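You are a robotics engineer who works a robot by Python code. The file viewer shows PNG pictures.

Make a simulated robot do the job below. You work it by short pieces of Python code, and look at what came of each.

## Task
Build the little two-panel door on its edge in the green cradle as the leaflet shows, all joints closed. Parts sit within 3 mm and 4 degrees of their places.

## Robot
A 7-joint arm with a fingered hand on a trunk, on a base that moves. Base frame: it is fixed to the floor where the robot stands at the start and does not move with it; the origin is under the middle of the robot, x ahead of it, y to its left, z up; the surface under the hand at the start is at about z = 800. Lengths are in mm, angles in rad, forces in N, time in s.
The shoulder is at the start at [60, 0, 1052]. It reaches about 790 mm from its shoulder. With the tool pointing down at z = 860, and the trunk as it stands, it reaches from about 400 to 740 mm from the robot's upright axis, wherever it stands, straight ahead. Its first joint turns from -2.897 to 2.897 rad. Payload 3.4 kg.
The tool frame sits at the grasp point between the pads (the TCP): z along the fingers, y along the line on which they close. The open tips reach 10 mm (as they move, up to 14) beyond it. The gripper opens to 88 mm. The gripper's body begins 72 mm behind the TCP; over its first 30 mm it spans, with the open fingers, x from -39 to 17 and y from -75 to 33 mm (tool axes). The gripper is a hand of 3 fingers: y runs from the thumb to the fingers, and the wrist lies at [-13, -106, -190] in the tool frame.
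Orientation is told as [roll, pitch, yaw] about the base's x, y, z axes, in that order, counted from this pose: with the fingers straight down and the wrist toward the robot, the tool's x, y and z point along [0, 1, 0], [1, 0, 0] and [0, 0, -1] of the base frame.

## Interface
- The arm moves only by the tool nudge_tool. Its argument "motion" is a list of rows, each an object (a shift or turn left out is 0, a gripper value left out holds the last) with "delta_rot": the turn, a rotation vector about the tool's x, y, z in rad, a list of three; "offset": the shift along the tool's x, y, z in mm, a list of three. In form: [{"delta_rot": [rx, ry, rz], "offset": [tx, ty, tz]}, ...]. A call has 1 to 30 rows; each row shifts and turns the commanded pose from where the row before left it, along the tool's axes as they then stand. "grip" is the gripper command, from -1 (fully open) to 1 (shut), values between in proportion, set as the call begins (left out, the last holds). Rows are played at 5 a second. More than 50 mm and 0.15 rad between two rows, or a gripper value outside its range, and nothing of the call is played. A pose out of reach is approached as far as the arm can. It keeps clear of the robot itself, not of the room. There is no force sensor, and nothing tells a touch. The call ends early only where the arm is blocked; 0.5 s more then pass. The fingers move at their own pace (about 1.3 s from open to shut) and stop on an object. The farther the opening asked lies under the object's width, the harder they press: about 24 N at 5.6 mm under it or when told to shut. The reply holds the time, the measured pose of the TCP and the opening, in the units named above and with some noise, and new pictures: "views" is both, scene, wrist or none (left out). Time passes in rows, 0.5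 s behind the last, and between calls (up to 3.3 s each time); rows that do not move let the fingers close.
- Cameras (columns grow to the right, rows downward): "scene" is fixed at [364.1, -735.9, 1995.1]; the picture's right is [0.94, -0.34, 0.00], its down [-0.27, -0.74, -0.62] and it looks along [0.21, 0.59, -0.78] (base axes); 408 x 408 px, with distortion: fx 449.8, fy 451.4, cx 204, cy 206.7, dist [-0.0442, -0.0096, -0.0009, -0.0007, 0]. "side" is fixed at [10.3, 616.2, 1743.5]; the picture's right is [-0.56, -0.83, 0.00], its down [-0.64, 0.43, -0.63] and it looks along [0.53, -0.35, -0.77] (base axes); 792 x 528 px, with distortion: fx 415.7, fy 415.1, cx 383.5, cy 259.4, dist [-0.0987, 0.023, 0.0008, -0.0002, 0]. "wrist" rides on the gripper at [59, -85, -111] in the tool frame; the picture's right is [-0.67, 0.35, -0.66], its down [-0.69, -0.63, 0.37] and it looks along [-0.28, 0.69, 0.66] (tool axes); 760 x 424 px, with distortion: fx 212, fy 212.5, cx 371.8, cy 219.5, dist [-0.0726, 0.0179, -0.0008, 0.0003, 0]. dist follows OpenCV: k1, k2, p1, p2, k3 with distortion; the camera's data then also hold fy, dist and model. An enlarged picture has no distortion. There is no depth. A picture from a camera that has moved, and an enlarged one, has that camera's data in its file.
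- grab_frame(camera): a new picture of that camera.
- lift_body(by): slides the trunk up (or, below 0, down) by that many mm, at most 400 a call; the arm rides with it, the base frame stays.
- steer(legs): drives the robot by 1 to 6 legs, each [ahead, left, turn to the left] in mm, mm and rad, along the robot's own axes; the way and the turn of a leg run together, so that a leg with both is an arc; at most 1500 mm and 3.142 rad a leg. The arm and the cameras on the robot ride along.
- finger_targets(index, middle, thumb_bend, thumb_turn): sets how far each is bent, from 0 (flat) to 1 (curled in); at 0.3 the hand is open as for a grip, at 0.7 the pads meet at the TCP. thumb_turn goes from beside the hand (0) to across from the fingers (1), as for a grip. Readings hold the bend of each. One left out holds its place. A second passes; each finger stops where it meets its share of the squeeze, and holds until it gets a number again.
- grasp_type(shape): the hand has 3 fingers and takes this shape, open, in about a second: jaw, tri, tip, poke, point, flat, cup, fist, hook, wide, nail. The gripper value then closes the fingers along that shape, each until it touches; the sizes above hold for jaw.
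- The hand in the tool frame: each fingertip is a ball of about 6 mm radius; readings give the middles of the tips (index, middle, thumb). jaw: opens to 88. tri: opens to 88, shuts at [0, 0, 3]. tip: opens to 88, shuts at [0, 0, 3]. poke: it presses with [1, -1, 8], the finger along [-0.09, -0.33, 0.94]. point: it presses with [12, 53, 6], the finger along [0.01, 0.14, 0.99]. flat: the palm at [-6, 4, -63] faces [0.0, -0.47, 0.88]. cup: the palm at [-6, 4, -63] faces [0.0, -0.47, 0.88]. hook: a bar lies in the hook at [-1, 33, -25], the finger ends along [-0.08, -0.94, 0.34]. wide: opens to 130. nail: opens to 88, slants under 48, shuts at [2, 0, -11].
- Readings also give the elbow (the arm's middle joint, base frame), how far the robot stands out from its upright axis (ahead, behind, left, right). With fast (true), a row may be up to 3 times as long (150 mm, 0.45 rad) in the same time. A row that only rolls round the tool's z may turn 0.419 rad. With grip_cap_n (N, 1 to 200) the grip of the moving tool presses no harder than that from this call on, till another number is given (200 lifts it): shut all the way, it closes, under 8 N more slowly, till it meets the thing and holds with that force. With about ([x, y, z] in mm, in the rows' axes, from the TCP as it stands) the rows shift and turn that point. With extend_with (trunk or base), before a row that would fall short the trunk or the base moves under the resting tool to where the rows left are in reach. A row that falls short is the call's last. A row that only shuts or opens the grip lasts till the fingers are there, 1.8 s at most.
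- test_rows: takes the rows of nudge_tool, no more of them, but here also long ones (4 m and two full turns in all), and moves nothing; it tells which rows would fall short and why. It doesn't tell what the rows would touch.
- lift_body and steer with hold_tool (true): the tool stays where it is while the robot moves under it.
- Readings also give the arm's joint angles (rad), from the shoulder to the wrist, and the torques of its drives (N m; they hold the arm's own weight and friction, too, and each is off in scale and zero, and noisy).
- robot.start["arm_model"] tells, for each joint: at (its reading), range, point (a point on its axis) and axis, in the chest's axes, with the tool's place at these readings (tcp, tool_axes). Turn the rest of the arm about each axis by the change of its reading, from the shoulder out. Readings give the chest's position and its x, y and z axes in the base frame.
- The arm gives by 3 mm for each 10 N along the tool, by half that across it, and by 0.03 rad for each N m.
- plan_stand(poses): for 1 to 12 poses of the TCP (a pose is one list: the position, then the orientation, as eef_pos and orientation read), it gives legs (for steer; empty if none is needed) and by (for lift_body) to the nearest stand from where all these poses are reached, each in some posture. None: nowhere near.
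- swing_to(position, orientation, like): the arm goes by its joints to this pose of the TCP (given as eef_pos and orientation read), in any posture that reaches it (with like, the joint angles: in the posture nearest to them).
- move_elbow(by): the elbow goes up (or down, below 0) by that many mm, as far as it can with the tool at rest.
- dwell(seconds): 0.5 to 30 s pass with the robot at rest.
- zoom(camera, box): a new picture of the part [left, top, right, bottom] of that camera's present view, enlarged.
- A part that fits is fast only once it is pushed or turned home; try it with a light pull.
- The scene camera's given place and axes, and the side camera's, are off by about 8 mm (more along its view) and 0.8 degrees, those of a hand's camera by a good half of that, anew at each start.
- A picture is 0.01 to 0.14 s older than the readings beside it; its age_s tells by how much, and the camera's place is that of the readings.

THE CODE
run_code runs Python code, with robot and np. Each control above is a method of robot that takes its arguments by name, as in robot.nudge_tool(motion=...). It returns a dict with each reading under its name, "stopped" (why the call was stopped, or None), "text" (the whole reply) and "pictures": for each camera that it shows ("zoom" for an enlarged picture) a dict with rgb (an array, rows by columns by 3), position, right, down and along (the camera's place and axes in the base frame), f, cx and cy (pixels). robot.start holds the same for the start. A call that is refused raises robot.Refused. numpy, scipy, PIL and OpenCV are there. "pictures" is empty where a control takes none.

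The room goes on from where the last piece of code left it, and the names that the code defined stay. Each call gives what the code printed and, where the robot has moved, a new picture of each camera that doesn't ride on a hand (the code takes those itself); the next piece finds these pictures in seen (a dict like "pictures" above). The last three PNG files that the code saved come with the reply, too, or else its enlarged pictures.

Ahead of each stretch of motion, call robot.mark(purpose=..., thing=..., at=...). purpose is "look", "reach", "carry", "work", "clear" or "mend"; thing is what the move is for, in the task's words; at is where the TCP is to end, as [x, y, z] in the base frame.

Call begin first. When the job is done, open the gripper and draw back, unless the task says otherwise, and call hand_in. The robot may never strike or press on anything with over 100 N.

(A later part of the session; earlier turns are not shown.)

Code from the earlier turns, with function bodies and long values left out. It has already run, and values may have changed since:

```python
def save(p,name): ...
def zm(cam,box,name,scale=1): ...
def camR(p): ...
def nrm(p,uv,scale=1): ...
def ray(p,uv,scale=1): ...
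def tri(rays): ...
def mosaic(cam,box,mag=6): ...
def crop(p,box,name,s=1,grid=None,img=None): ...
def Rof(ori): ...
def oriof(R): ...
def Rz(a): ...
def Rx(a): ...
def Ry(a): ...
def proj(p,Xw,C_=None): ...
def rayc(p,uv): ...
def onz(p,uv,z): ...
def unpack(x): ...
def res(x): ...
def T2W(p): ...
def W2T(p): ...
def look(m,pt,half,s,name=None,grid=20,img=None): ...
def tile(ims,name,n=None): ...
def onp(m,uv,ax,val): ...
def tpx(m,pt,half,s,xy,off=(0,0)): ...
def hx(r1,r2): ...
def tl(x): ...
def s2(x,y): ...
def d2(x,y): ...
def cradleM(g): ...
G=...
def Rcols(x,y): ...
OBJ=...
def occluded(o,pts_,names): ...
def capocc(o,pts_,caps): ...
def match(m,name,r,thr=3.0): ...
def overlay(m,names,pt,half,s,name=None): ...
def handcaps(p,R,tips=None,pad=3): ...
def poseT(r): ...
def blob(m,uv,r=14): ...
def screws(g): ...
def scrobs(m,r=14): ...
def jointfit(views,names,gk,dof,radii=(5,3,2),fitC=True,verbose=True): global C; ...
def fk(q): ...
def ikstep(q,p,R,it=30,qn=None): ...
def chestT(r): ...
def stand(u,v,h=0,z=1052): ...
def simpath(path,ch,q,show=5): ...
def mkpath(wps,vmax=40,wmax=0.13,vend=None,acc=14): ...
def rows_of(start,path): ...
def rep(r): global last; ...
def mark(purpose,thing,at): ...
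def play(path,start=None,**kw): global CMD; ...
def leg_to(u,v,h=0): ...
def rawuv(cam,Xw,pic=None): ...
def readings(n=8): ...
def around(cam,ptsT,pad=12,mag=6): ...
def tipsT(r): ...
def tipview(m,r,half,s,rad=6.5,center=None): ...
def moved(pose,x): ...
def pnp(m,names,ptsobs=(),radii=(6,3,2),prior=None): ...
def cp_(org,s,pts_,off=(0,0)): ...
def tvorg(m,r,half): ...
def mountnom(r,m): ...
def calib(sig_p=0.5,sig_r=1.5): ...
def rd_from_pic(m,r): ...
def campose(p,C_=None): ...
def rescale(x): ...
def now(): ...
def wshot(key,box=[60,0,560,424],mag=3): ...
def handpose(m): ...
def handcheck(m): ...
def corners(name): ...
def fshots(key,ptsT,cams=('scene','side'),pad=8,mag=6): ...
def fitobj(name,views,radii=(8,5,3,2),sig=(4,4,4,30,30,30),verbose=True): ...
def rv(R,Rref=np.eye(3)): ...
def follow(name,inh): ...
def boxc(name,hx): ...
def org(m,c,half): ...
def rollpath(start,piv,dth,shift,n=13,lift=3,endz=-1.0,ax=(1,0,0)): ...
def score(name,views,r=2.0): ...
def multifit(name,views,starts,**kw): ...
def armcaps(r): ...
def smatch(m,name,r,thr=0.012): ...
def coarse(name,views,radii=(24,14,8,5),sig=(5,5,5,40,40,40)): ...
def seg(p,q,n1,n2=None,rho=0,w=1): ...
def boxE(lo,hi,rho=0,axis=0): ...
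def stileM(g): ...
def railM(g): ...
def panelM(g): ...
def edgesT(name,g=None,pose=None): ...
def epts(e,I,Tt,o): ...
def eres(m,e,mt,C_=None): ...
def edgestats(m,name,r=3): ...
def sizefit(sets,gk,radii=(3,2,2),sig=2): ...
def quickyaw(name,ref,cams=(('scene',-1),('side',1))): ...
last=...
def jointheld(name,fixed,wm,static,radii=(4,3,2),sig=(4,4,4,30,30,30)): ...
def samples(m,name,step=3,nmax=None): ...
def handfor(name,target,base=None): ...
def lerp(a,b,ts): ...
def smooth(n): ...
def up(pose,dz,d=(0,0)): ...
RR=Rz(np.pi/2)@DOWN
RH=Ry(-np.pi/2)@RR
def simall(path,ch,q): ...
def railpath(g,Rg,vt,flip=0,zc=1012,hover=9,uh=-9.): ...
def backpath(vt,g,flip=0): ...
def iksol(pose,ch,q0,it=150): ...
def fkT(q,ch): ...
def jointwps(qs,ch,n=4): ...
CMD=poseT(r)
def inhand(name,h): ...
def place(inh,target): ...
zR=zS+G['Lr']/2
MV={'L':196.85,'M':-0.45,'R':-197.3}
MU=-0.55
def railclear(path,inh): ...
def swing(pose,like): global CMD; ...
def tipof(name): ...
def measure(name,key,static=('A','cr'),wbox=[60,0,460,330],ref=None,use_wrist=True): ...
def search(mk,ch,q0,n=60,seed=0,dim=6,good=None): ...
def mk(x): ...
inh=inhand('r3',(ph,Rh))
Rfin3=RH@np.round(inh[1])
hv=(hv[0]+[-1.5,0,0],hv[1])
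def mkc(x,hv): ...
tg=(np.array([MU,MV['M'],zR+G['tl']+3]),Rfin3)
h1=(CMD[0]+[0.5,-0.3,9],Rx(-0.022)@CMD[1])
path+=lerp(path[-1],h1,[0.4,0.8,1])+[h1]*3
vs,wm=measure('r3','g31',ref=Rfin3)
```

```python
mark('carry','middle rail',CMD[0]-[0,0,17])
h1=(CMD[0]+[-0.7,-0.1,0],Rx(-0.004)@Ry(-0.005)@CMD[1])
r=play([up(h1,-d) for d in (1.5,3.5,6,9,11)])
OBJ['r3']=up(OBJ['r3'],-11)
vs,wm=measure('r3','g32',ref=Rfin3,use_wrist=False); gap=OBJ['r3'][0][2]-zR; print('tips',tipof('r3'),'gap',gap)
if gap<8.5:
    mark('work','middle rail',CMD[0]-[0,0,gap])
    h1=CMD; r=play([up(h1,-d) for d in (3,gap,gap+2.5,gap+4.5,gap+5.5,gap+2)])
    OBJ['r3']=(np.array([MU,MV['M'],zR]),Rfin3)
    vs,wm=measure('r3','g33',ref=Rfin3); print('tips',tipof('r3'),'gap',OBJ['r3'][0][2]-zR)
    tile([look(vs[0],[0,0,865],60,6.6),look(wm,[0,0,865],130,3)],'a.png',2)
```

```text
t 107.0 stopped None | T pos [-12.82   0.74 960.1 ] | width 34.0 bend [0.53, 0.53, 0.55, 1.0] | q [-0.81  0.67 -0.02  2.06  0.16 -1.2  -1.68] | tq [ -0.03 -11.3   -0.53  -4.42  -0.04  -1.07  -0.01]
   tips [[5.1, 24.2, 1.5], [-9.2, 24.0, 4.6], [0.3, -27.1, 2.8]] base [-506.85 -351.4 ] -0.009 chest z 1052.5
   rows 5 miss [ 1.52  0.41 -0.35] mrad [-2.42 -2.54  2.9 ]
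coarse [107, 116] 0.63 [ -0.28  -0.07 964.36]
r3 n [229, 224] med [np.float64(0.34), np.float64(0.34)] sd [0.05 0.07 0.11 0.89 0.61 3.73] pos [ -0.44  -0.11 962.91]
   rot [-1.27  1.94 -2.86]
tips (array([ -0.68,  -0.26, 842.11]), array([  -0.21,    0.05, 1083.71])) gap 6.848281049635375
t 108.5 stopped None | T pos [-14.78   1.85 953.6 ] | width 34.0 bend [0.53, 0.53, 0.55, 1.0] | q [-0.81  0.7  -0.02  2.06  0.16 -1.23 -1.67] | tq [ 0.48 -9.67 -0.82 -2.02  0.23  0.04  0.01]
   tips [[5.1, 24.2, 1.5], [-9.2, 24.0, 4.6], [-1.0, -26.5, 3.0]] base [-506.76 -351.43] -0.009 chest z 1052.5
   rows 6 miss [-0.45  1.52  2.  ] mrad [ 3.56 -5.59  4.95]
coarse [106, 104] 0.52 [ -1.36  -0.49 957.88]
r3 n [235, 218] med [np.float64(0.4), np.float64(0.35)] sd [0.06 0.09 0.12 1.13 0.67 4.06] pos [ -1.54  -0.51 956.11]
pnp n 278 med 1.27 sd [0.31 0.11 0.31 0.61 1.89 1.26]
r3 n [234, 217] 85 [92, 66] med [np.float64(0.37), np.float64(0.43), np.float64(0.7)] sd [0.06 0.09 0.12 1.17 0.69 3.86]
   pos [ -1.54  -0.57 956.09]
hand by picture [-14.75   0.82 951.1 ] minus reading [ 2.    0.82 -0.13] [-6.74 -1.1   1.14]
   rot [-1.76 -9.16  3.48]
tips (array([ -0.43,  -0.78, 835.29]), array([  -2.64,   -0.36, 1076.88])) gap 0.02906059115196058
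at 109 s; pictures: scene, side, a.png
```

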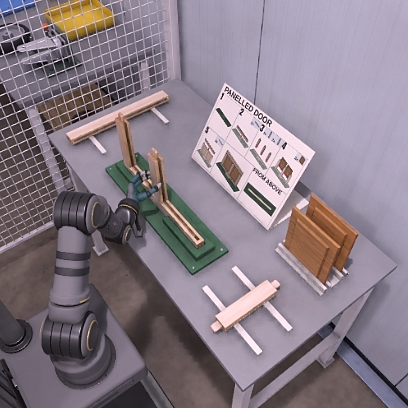

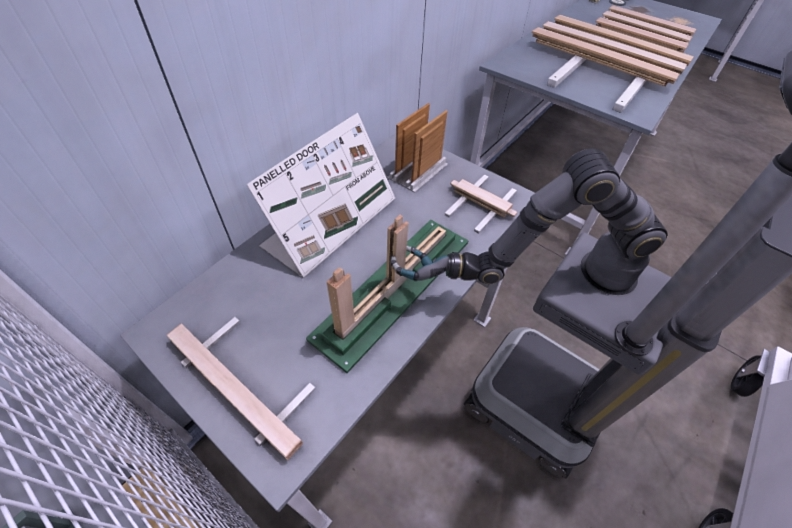

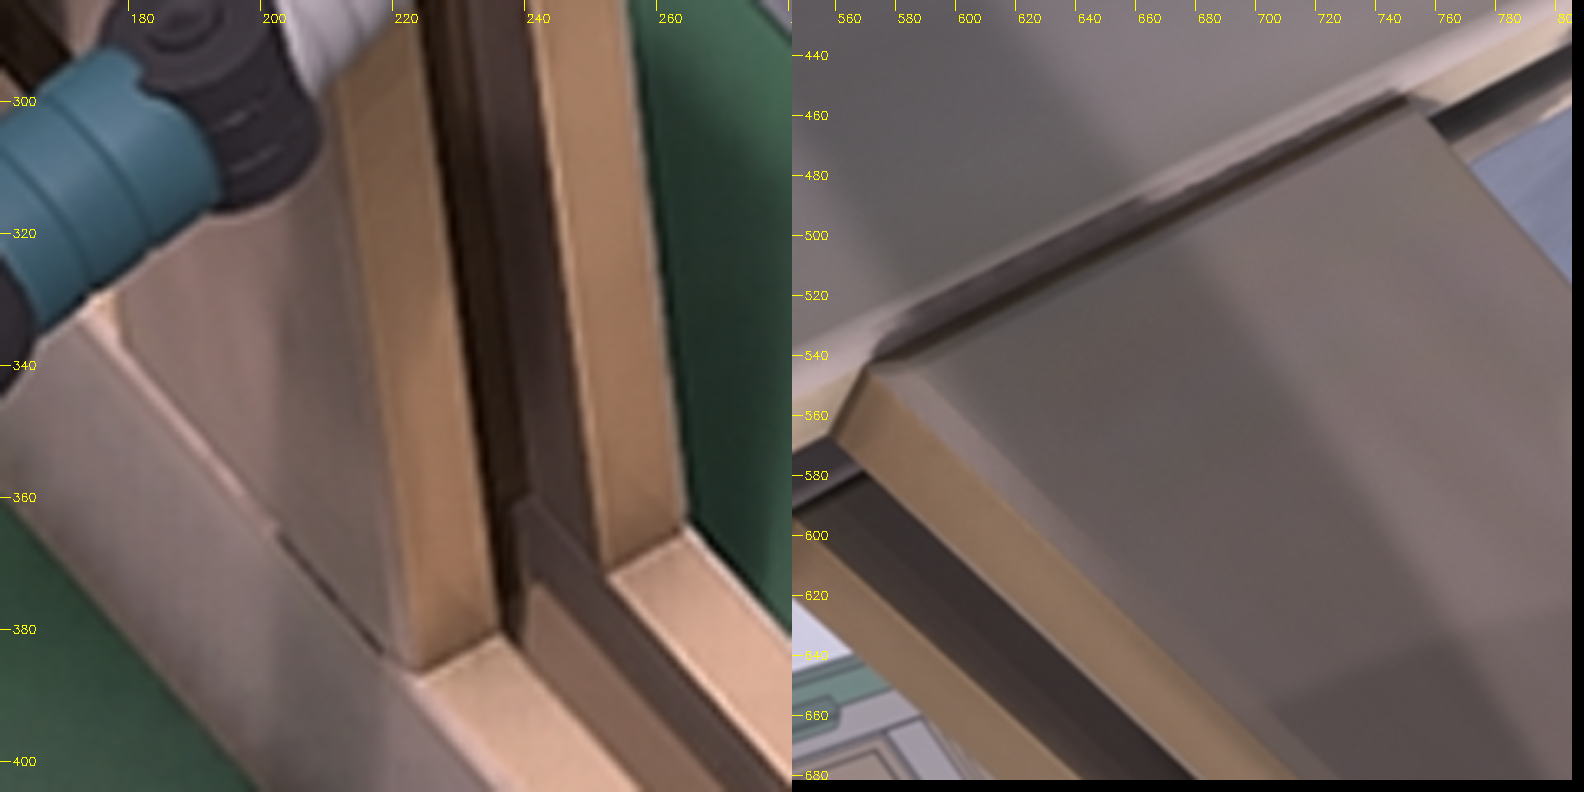

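```python
p,R=CMD; ch=chestT(last); q0=np.array(last['joint angles'])
pre=(np.array([-11.5,-449.8,866.]),RR)
head=[(p+[0,0,1],R),(p+[0,0,1.5],R)]
def mk2(x):
    a=(np.array([-55+8*x[0],-130+25*x[1],965+15*x[2]]),Rz(0.15+0.1*x[3])@Ry(-np.radians(66+10*x[4]))@RR)
    b=(np.array([-20,-360,925.]),Rz(0.08)@Ry(-np.radians(16+6*x[5]))@RR)
    return head+mkpath([head[-1],(p+[-45,-6,6],R),a,b,(pre[0]+[0,10,16],RR),pre],vmax=45,wmax=0.135,acc=14)
res_=search(mk2,ch,q0,14)
for c,x,st,Q in res_[:3]: print(round(c,2),x,round(st,2),Q[-1])
path=mk2(res_[0][1]); print(len(path)); print(np.array([p for p,R in path[:10]]).round())
t_=robot.test_rows(motion=rows_of(CMD,path))['text']; print(t_); assert t_.startswith('every row')
mark('reach','right rail',[-11.5,-449.8,839.5])
r=play(path,grip=-0.27)
OBJ['r3']=(np.array([MU,MV['M'],zR]),Rfin3)
vs=fshots('g34',corners('r3')); fitobj('r3',vs,radii=(5,3,2)); print('gap',OBJ['r3'][0][2]-zR,rv(OBJ['r3'][1],Rfin3),tipof('r3'))
w34=wshot('w34'); pnp(w34,['r2','cr','A','r1','r3'],radii=(14,8,4,2)); ph,Rh=handcheck(w34); d=ph-CMD[0]; print('true minus command',d,rv(Rh,CMD[1]))
overlay(w34,['r2','cr','A','r1','r3'],[-10,-449,830],1000,0.7,'a.png');
```

```text
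0.54 [ 0.71 -0.93  0.46 -0.65  0.73  0.08] 0.31 [ 0.03  0.94 -0.62  1.32 -2.11 -1.53  0.69]
0.55 [ 0.27 -0.46 -0.92 -0.97  0.63  0.83] 0.33 [ 0.04  0.94 -0.62  1.32 -2.11 -1.53  0.69]
0.56 [ 0.21  0.46  0.09  0.87  0.63 -0.99] 0.34 [ 0.04  0.94 -0.62  1.32 -2.11 -1.53  0.69]
20
[[ -14.    0.  953.]
 [ -14.    0.  953.]
 [ -26.    0.  954.]
 [ -51.   -3.  956.]
 [ -58.  -26.  962.]
 [ -56.  -70.  967.]
 [ -53. -114.  970.]
 [ -49. -157.  972.]
 [ -45. -189.  971.]
 [ -42. -217.  967.]]
every row is in reach
fingertips at the last pose, as now bent (base frame): [[653.0, -201.0, 863.0], [666.0, -197.0, 862.0], [673.0, -248.0, 863.0]]
t 113.1 stopped None | T pos [ -12.13 -449.6   864.6 ] | width 56.9 bend [0.44, 0.45, 0.44, 0.99] | q [ 0.1   0.91 -0.52  1.32 -2.19 -1.49  0.73] | tq [  0.1  -12.74  -2.03  -4.76   0.24  -0.49   0.07]
   tips [[5.3, 34.7, 4.0], [-8.8, 33.8, 3.3], [0.2, -34.6, 3.1]] base [-506.85 -351.4 ] -0.009 chest z 1053.0
   rows 20 miss [-0.63  0.2  -1.4 ] mrad [ 1.   -0.   -2.86]
r3 n [243, 230] med [np.float64(0.39), np.float64(0.38)] sd [0.06 0.09 0.13 1.18 0.61 3.82] pos [ -0.58  -0.41 956.07]
gap 0.007309185184794842 [-1.32  3.    7.17] (array([ -0.94,  -0.57, 835.27]), array([  -0.22,   -0.25, 1076.87]))
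pnp n 1322 med 0.4 sd [0.12 0.05 0.14 0.28 0.51 0.19]
hand by picture [ -10.22 -449.36  865.9 ] minus reading [0.44 1.39 1.06] [-1.8  -1.01 -2.41]
true minus command [ 1.28  0.44 -0.1 ] [-1.57 -0.47 -4.49]
at 113 s; pictures: scene, side, a.png
```

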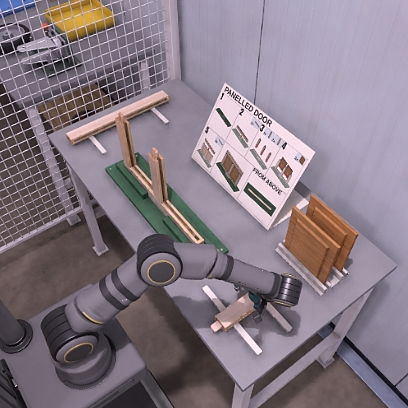

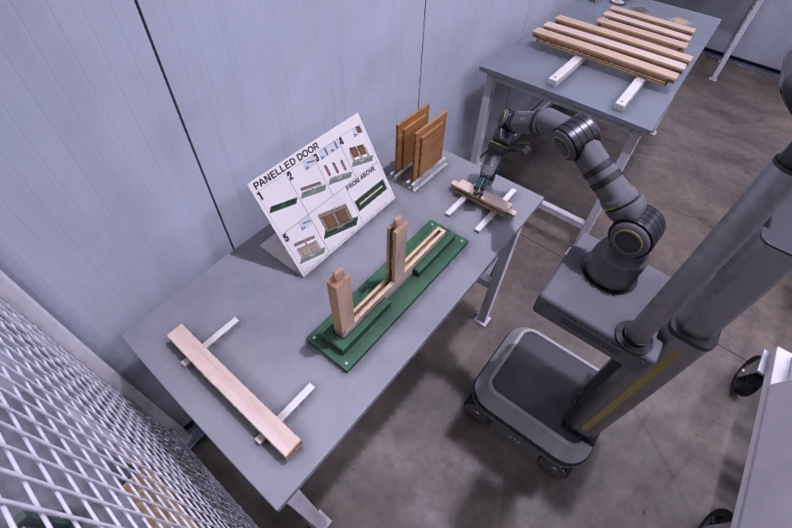

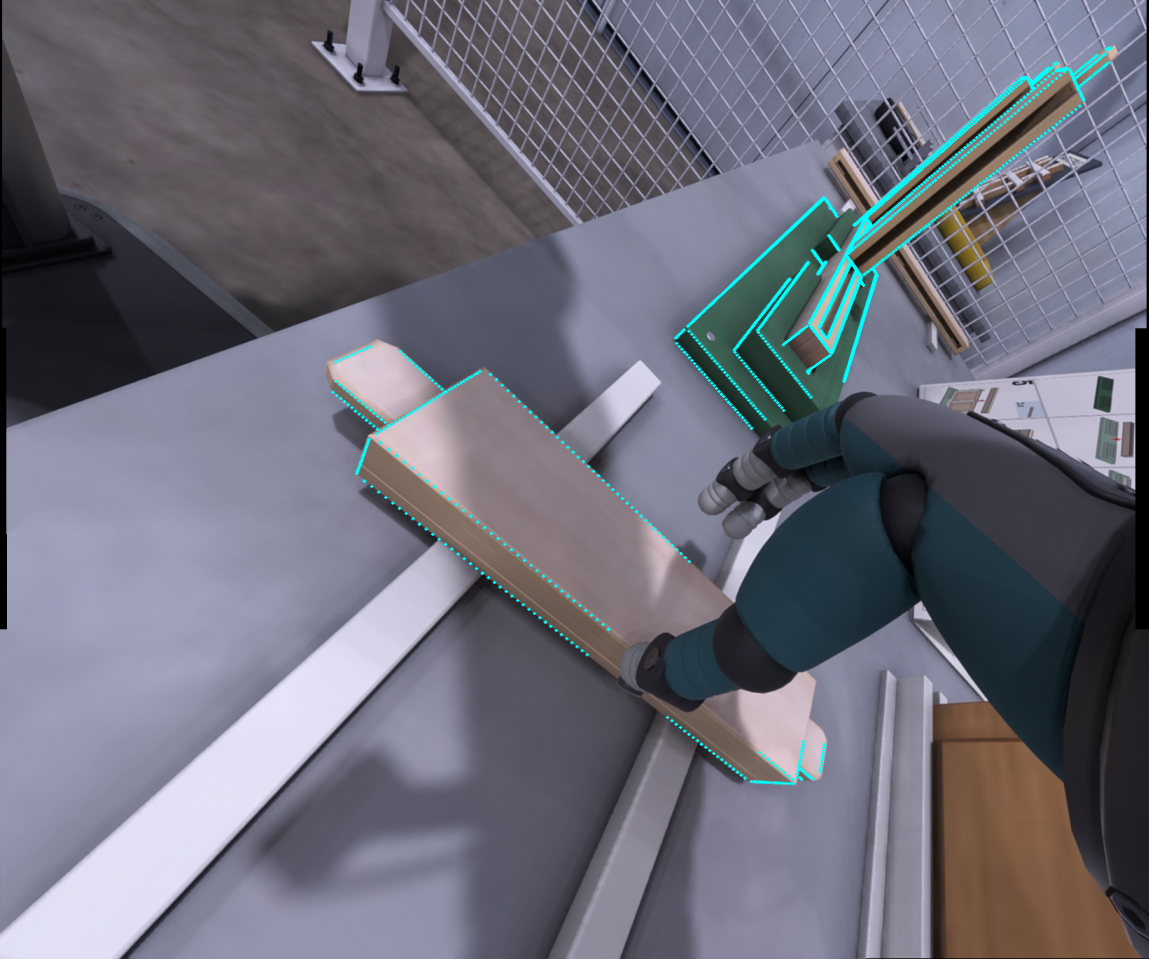

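```python
g=np.array([-11.3,-449.0,839.8])-d
r=play(mkpath([CMD,(g,RR)],vmax=12))
r=play([CMD],grip=1,grip_cap_n=20)
R2_0=OBJ['r2']
w35=wshot('w35'); pnp(w35,['r2','cr','A','r1','r3'],radii=(12,6,3,2))
vs=fshots('g35',corners('r2')); jointheld('r2',vs,w35,['r3','cr','A']); print(OBJ['r2'][0]-R2_0[0],rv(OBJ['r2'][1],R2_0[1])); ph,Rh=handpose(w35)
print(ph+np.array(last['fingertips'])@Rh.T)
inh=inhand('r2',(ph,Rh)); Rfin2=RH@np.round(inh[1]); print(inh[0],Rfin2)
hv=place(inh,(np.array([MU,MV['R'],zR+G['tl']+8]),Rx(-0.01)@Ry(-0.05)@Rfin2)); hv=(hv[0]+[-1.8,0,-1.5],hv[1]); print(hv)
def mkc(x,hv):
    g=CMD[0]; dv=hv[0][1]-g[1]
    a=(g+[0,2,35],Ry(-0.06)@RR)
    b=(np.array([-5+10*x[0],g[1]+0.22*dv,950.]),Rz(0.05+0.05*x[0])@Ry(-np.radians(28+6*x[1]))@RR)
    c=(np.array([5+12*x[2],g[1]+0.68*dv,1010+8*x[3]]),Rz(0.05+0.08*x[4])@Ry(-np.radians(70+8*x[5]))@RR)
    return mkpath([CMD,a,b,c,up(hv,14,(0,-6)),hv],vmax=38,wmax=0.115,acc=11)
q0=np.array(last['joint angles']); ch=chestT(last)
res_=search(lambda x:mkc(x,hv),ch,q0,12,good=lambda q:abs(q[4])<1.5)
for c,x,st,Q in res_[:4]: print(round(c,2),x,round(st,2),Q[-1])
path=mkc(res_[0][1],hv); path+=[path[-1]]*4; print(len(path),res_[0][3][::3])
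for c in railclear(path,inh)[::2]: print(c[c[:,2].argmin()].round(),end=' ')
print(robot.test_rows(motion=rows_of(CMD,path))['text'])
tile([tipview(w35,now(),200,2),tipview(vs[1],now(),80,5)],'a.png')
```

```text
t 114.4 stopped None | T pos [ -12.36 -449.33  837.9 ] | width 56.9 bend [0.44, 0.45, 0.44, 0.99] | q [ 0.11  0.96 -0.5   1.32 -2.17 -1.45  0.69] | tq [ -0.1  -13.27  -2.16  -4.35   0.26  -0.35   0.03]
   tips [[5.3, 34.7, 4.0], [-8.8, 33.8, 3.3], [0.2, -34.6, 3.1]] base [-506.76 -351.43] -0.009 chest z 1053.0
   rows 3 miss [ 0.22  0.11 -2.  ] mrad [ 1.   -0.   -2.86]
t 115.9 stopped None | T pos [ -12.4  -449.11  837.5 ] | width 37.5 bend [0.53, 0.52, 0.54, 1.0] | q [ 0.11  0.96 -0.5   1.32 -2.17 -1.45  0.69] | tq [ -0.02 -13.32  -2.19  -4.33   0.26  -0.43   0.03]
   tips [[4.6, 24.9, 3.0], [-8.6, 26.2, 3.0], [-0.1, -26.8, 2.6]] base [-506.79 -351.52] -0.009 chest z 1053.0
   rows 1 miss [ 0.19  0.33 -2.4 ] mrad [ 1.   -0.   -2.86]
pnp n 1245 med 0.38 sd [0.1  0.05 0.11 0.21 0.47 0.18]
r2 n [172, 271] 217 [281, 376, 217] med [np.float64(0.29), np.float64(0.26), np.float64(0.51)] sd [0.07 0.07 0.08 4.87 0.78 0.59]
   pos [ -10.53 -449.36  827.92]
hand by picture [ -11.11 -448.66  839.85] minus reading [-0.35  0.39  2.15] [-1.9   1.38 -1.86]
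[-0.15  0.16  0.26] [15.72  1.98 -1.54]
[[ -15.6  -423.74  836.82]
 [  -2.4  -422.5   836.82]
 [ -11.12 -475.46  837.28]]
[-0.58 -0.68 11.93] [[-1.  0. -0.]
 [ 0.  1.  0.]
 [ 0.  0. -1.]]
(array([ -14.23, -196.58,  987.54]), array([[ 0.05,  0.  ,  1.  ],
       [-0.01,  1.  , -0.  ],
       [-1.  , -0.01,  0.05]]))
0.38 [-0.4  -0.15 -0.94 -0.75  0.34  0.29] 0.21 [-0.43  0.4  -0.23  2.48 -0.43 -1.4  -1.42]
0.38 [ 0.71 -0.93  0.46 -0.65  0.73  0.08] 0.22 [-0.41  0.4  -0.21  2.48 -0.43 -1.39 -1.42]
0.38 [-0.19 -0.6  -0.82  0.16 -0.4   0.34] 0.21 [-0.45  0.4  -0.25  2.48 -0.43 -1.4  -1.41]
0.38 [-0.6   0.88 -0.27 -0.79  0.26  0.85] 0.22 [-0.39  0.39 -0.19  2.48 -0.44 -1.39 -1.43]
23 [[ 0.11  0.96 -0.5   1.32 -2.17 -1.45  0.69]
 [ 0.03  0.77 -0.58  1.49 -2.12 -1.43  0.6 ]
 [-0.12  0.44 -0.6   1.83 -2.   -1.22  0.35]
 [-0.19  0.22 -0.56  2.11 -1.76 -1.03 -0.01]
 [-0.23  0.12 -0.48  2.33 -1.34 -0.99 -0.54]
 [-0.34  0.21 -0.34  2.49 -0.76 -1.16 -1.14]
 [-0.43  0.36 -0.24  2.49 -0.45 -1.37 -1.41]]
[-106. -473.  823.] [-102. -467.  855.] [ -89. -437.  878.] [-102. -395.  885.] [ -82. -364.  887.] [ -59. -332.  888.] [ -35. -274.  886.] [ -13. -228.  882.] [   1. -197.  882.] [   4. -188.  868.] [   4. -188.  868.] [   4. -188.  868.] every row is in reach
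fingertips at the last pose, as now bent (base frame): [[585.0, 44.0, 982.0], [584.0, 45.0, 996.0], [600.0, -6.0, 988.0]]
at 116 s; pictures: scene, side, a.png
```

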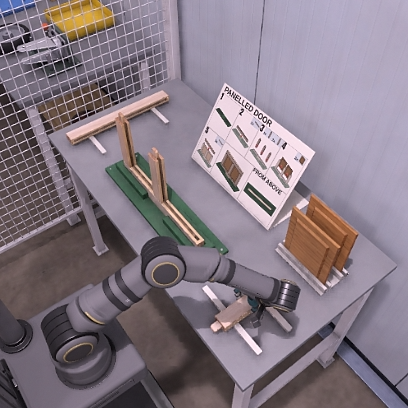

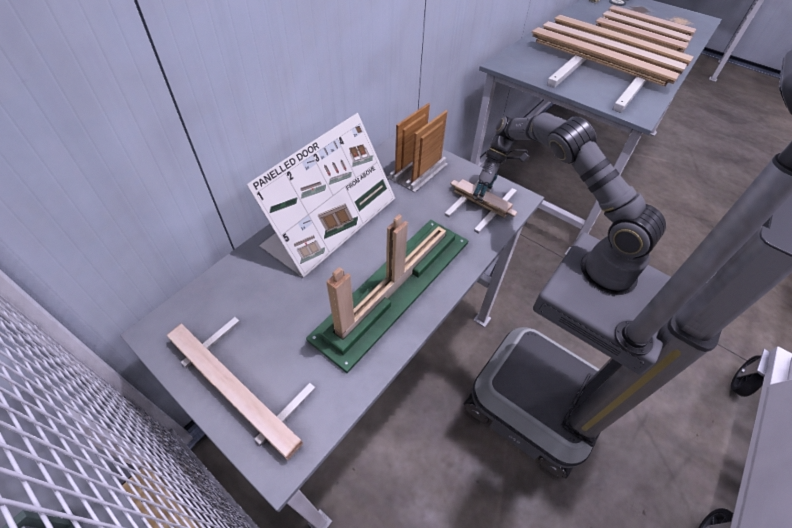

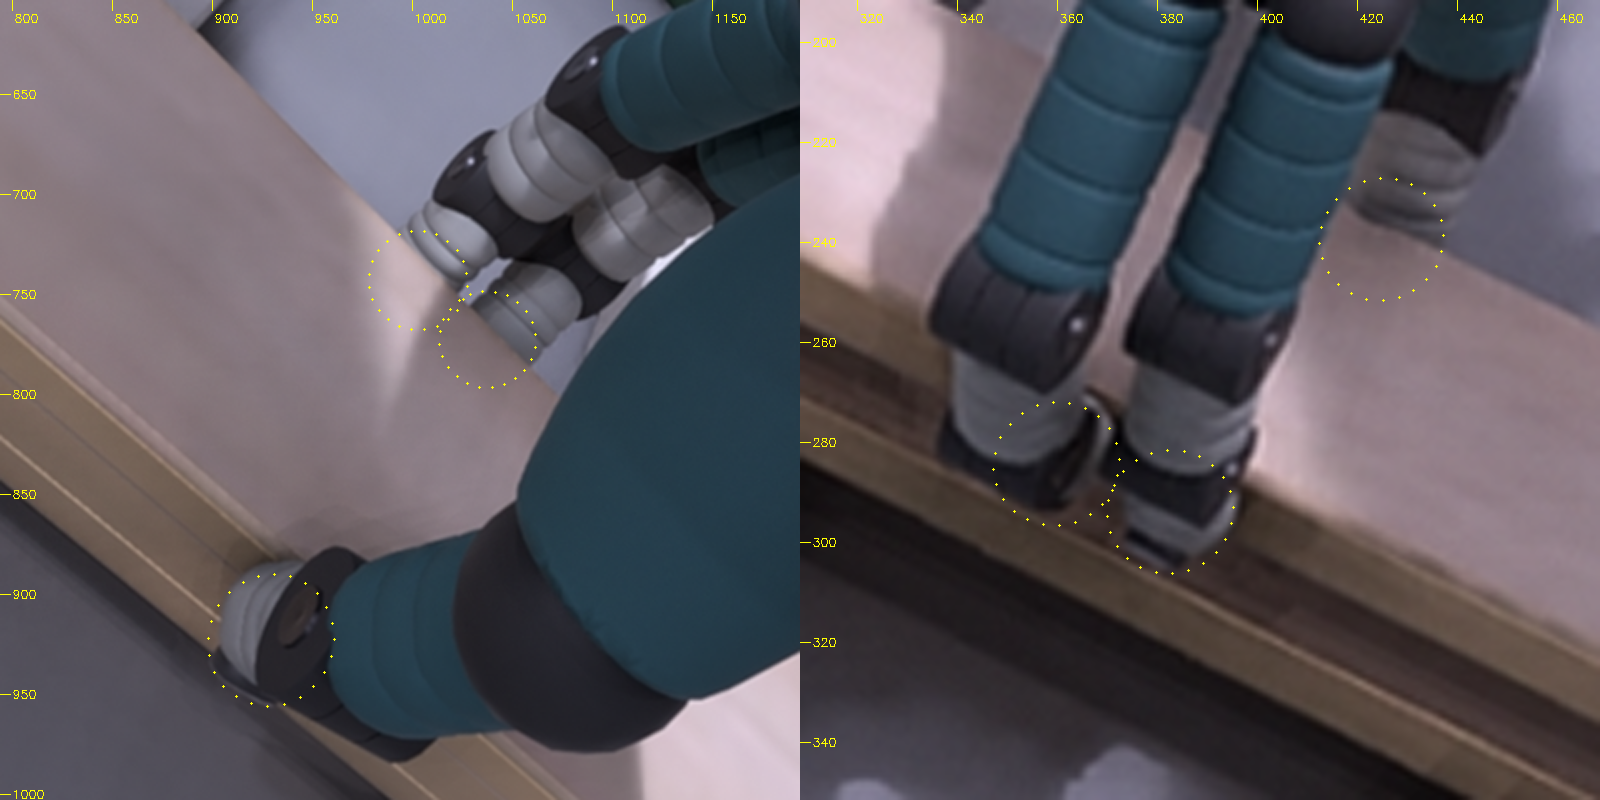

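```python
mark('carry','right rail',hv[0]-[0,0,33])
r=play(path)
follow('r2',inh); OBJ['r2']=(OBJ['r2'][0],Ry(0.05)@OBJ['r2'][1])
vs,wm=measure('r2','g36',static=('A','cr','r3'),ref=Rfin2); print('tips',tipof('r2'),[m['age_s'] for m in vs+[wm]])
tile([overlay(vs[0],['r2','A'],OBJ['r2'][0],250,1.6),overlay(vs[1],['r2','A'],OBJ['r2'][0],250,1.6),overlay(wm,['r2','A'],tipof('r2')[0],400,1)],'a.png',2)
```

```text
t 120.8 stopped None | T pos [ -14.17 -195.43  987.2 ] | width 34.8 bend [0.53, 0.53, 0.55, 1.0] | q [-0.31  0.38 -0.12  2.48 -0.45 -1.37 -1.44] | tq [ 0.03 -8.97 -0.37 -3.59  0.12 -1.04 -0.02]
   tips [[4.4, 24.2, 2.7], [-8.8, 25.0, 2.8], [-1.1, -26.6, 2.1]] base [-506.85 -351.4 ] -0.009 chest z 1053.0
   rows 23 miss [ 0.06  1.15 -0.34] mrad [ 2.21  4.72 -0.1 ]
coarse [117, 140] 0.84 [  -1.6  -197.04  991.71]
r2 n [256, 250] med [np.float64(0.29), np.float64(0.37)] sd [0.05 0.07 0.11 0.91 0.62 3.51] pos [  -1.79 -196.94  990.88]
pnp n 630 med 0.47 sd [0.14 0.05 0.28 0.54 0.8  0.43]
r2 n [255, 252] 160 [203, 243, 174] med [np.float64(0.31), np.float64(0.34), np.float64(0.44)] sd [0.05 0.06 0.08 0.67 0.56 3.48]
   pos [  -1.8  -196.93  991.06]
hand by picture [ -13.03 -195.42  988.62] minus reading [ 2.44 -0.16  2.09] [ 4.21 -1.7   3.19]
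   rot [-21.11   7.12  -7.55]
tips (array([  -2.67, -199.48,  870.29]), array([  -0.94, -194.39, 1111.83])) [0.077, 0.068, 0.047]
at 121 s; pictures: scene, side, a.png
```

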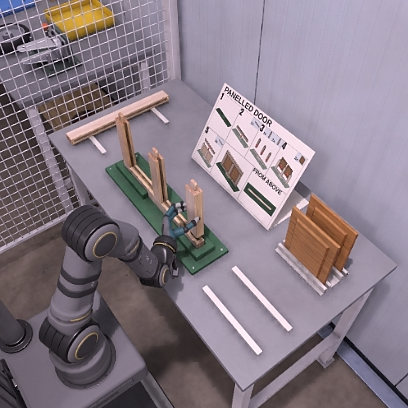

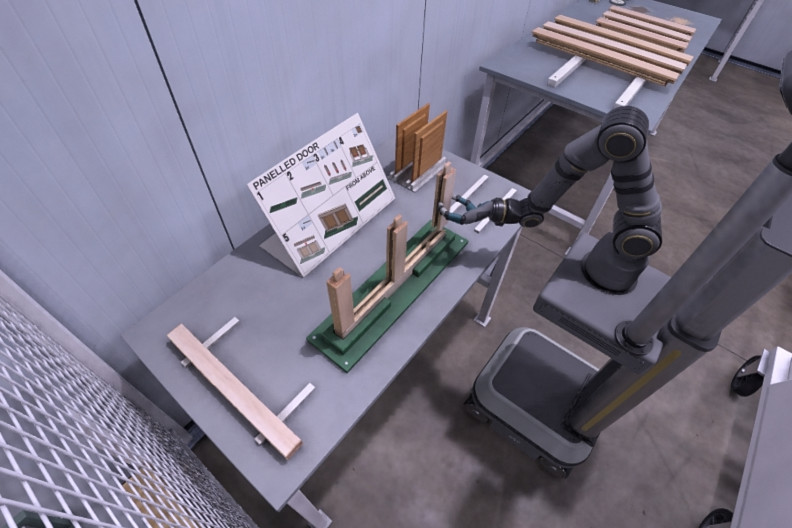

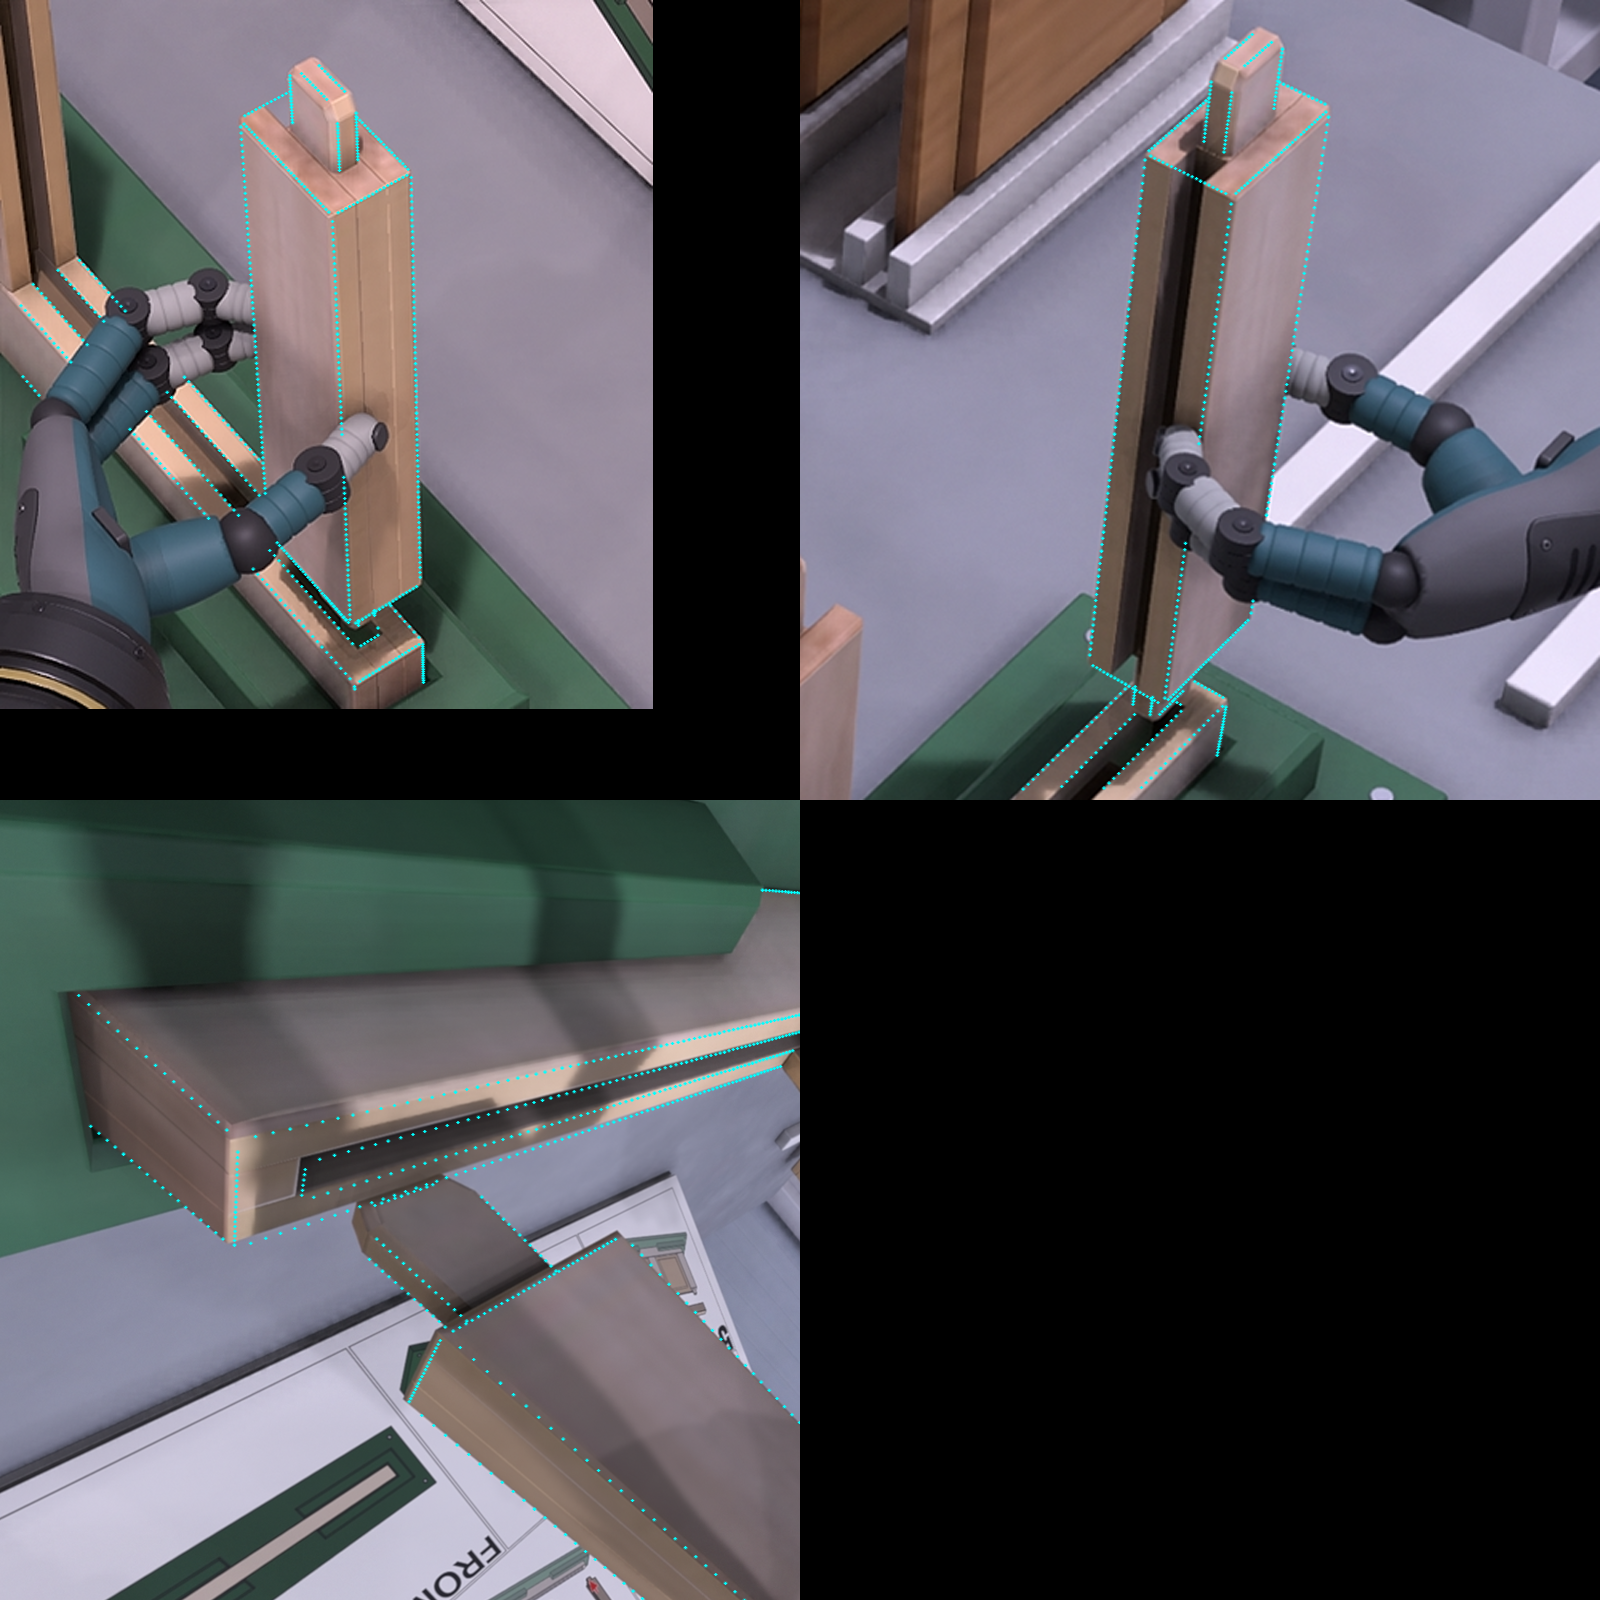

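```python
tg=(np.array([MU,MV['R'],zR+G['tl']+3]),Rfin2)
h1=handfor('r2',tg)
path=lerp(CMD,h1,[0.25,0.65,1])+[up(h1,-d) for d in (2,4.5,7.5,10,11)]
r=play(path)
OBJ['r2']=up(tg,-11)
vs,wm=measure('r2','g37',ref=Rfin2,use_wrist=False); gap=OBJ['r2'][0][2]-zR; print('tips',tipof('r2'),'gap',gap)
tile([overlay(v,['r2','A'],tipof('r2')[0]+[0,0,20],100,4) for v in vs],'a.png',2)
```

```text
t 122.6 stopped None | T pos [ -14.59 -196.14  970.4 ] | width 34.8 bend [0.54, 0.53, 0.55, 1.0] | q [-0.3   0.48 -0.12  2.46 -0.46 -1.46 -1.46] | tq [ 0.21 -8.73 -0.42 -3.49  0.07 -1.12 -0.02]
   tips [[4.4, 24.2, 2.7], [-8.8, 25.0, 2.8], [0.5, -27.0, 2.2]] base [-506.76 -351.43] -0.009 chest z 1053.0
   rows 8 miss [-1.64  0.83 -0.23] mrad [-1.93  0.84  1.36]
coarse [106, 124] 0.58 [  -0.82 -197.56  974.58]
r2 n [240, 242] med [np.float64(0.21), np.float64(0.45)] sd [0.06 0.08 0.12 0.86 0.65 3.66] pos [  -0.96 -197.4   973.54]
   rot [0.21 0.88 6.83]
tips (array([  -1.07, -197.38,  852.74]), array([  -0.86, -197.43, 1094.34])) gap 17.477978292523062
at 123 s; pictures: scene, side, a.png
```

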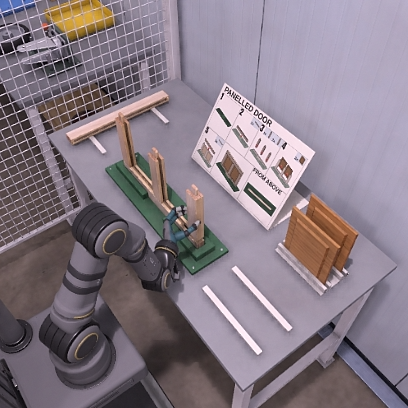

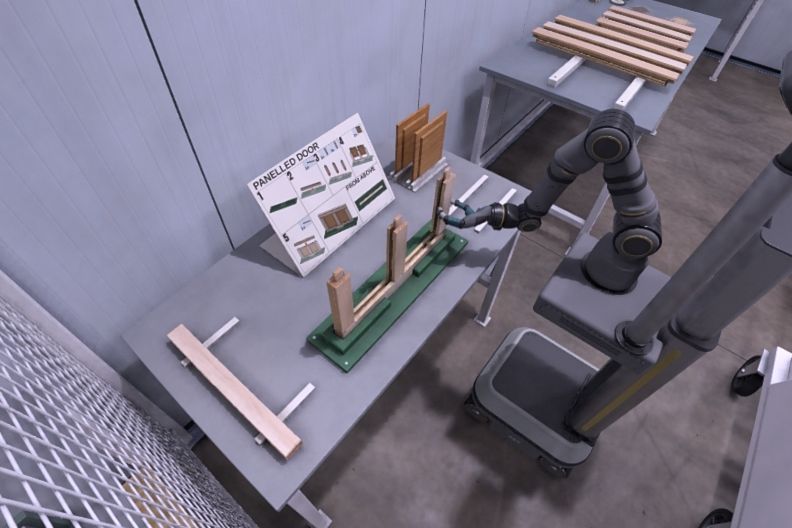

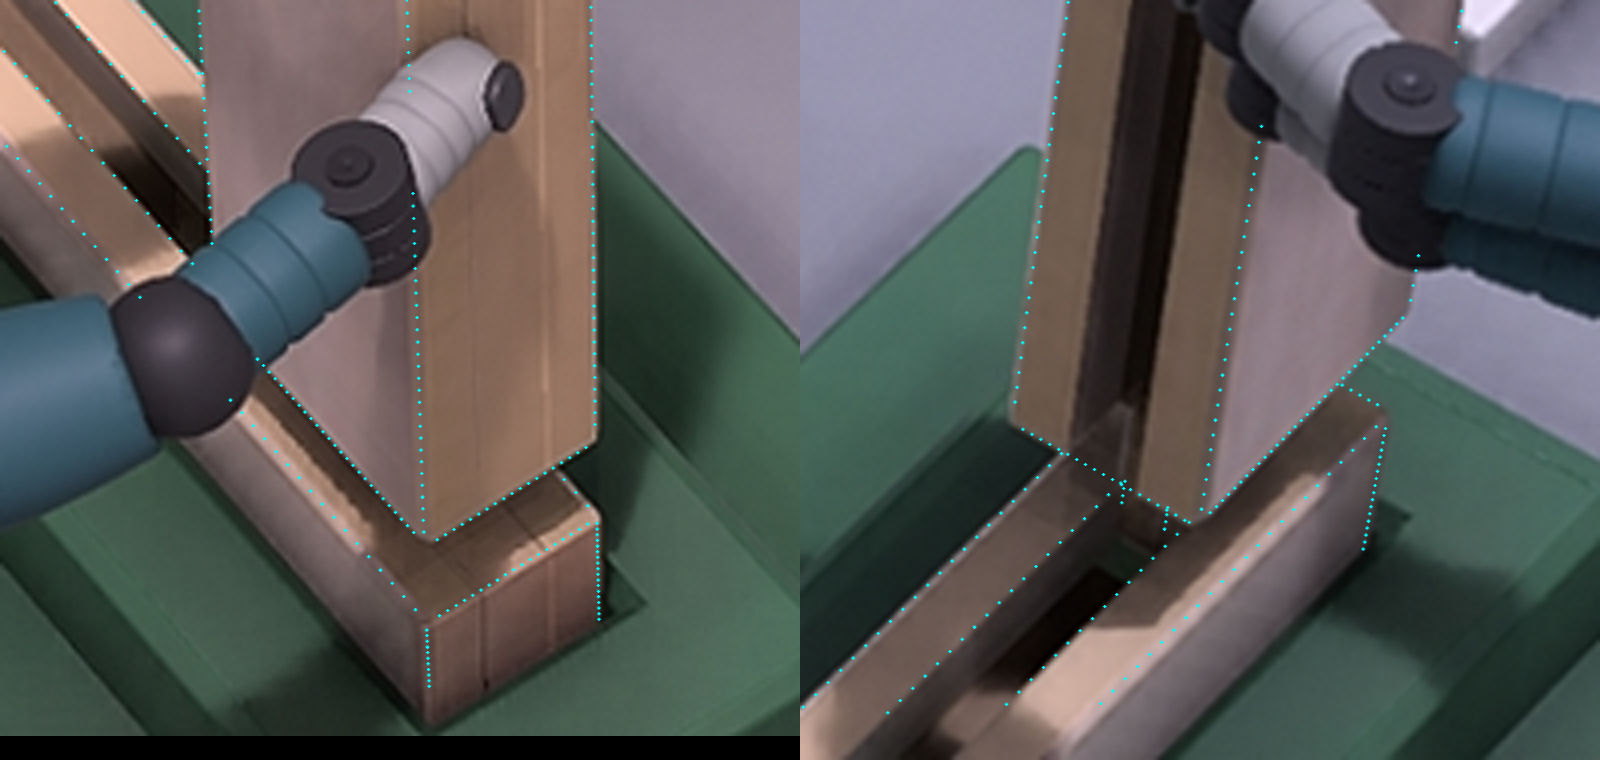

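```python
mark('work','right rail',CMD[0]-[0,0,gap])
h1=up(CMD,0,(0.6,0)); r=play([up(h1,-d) for d in (2,5,9,13,gap,gap+2.5,gap+4.5,gap+5,gap+1.5)])
OBJ['r2']=(np.array([MU,MV['R'],zR]),Rfin2)
vs,wm=measure('r2','g38',static=('A','cr','r3'),ref=Rfin2); print('tips',tipof('r2'),'gap',OBJ['r2'][0][2]-zR)
tile([look(vs[0],[0,-197,865],60,6.6),look(wm,[0,-197,865],130,3)],'a.png',2)
```

```text
t 124.8 stopped None | T pos [ -12.72 -196.17  952.6 ] | width 34.9 bend [0.54, 0.53, 0.59, 1.0] | q [-0.3   0.57 -0.11  2.42 -0.45 -1.52 -1.47] | tq [-0.51 -7.42 -0.42 -1.46 -0.12  0.2   0.19]
   tips [[4.4, 24.2, 2.7], [-8.8, 25.0, 2.8], [-0.9, -27.8, 2.5]] base [-506.88 -351.5 ] -0.009 chest z 1052.3
   rows 9 miss [-0.37  0.79  0.95] mrad [ 4.09 -2.13  2.32]
coarse [102, 114] 0.53 [   0.12 -197.27  957.46]
r2 n [235, 242] med [np.float64(0.35), np.float64(0.35)] sd [0.06 0.1  0.13 1.39 0.64 3.86] pos [  -0.16 -197.48  956.28]
pnp n 750 med 0.6 sd [0.14 0.07 0.19 0.36 0.82 0.4 ]
r2 n [236, 243] 120 [203, 345, 160] med [np.float64(0.37), np.float64(0.33), np.float64(0.38)] sd [0.05 0.09 0.08 1.16 0.63 3.35]
   pos [  -0.2  -197.27  956.55]
hand by picture [ -11.87 -195.97  954.2 ] minus reading [1.02 0.09 2.18] [ 4.4  -2.75  0.93]
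   rot [-2.85  4.24 14.3 ]
tips (array([  -0.71, -197.62,  835.75]), array([   0.31, -196.92, 1077.35])) gap 0.4928593784594568
at 125 s; pictures: scene, side, a.png
```

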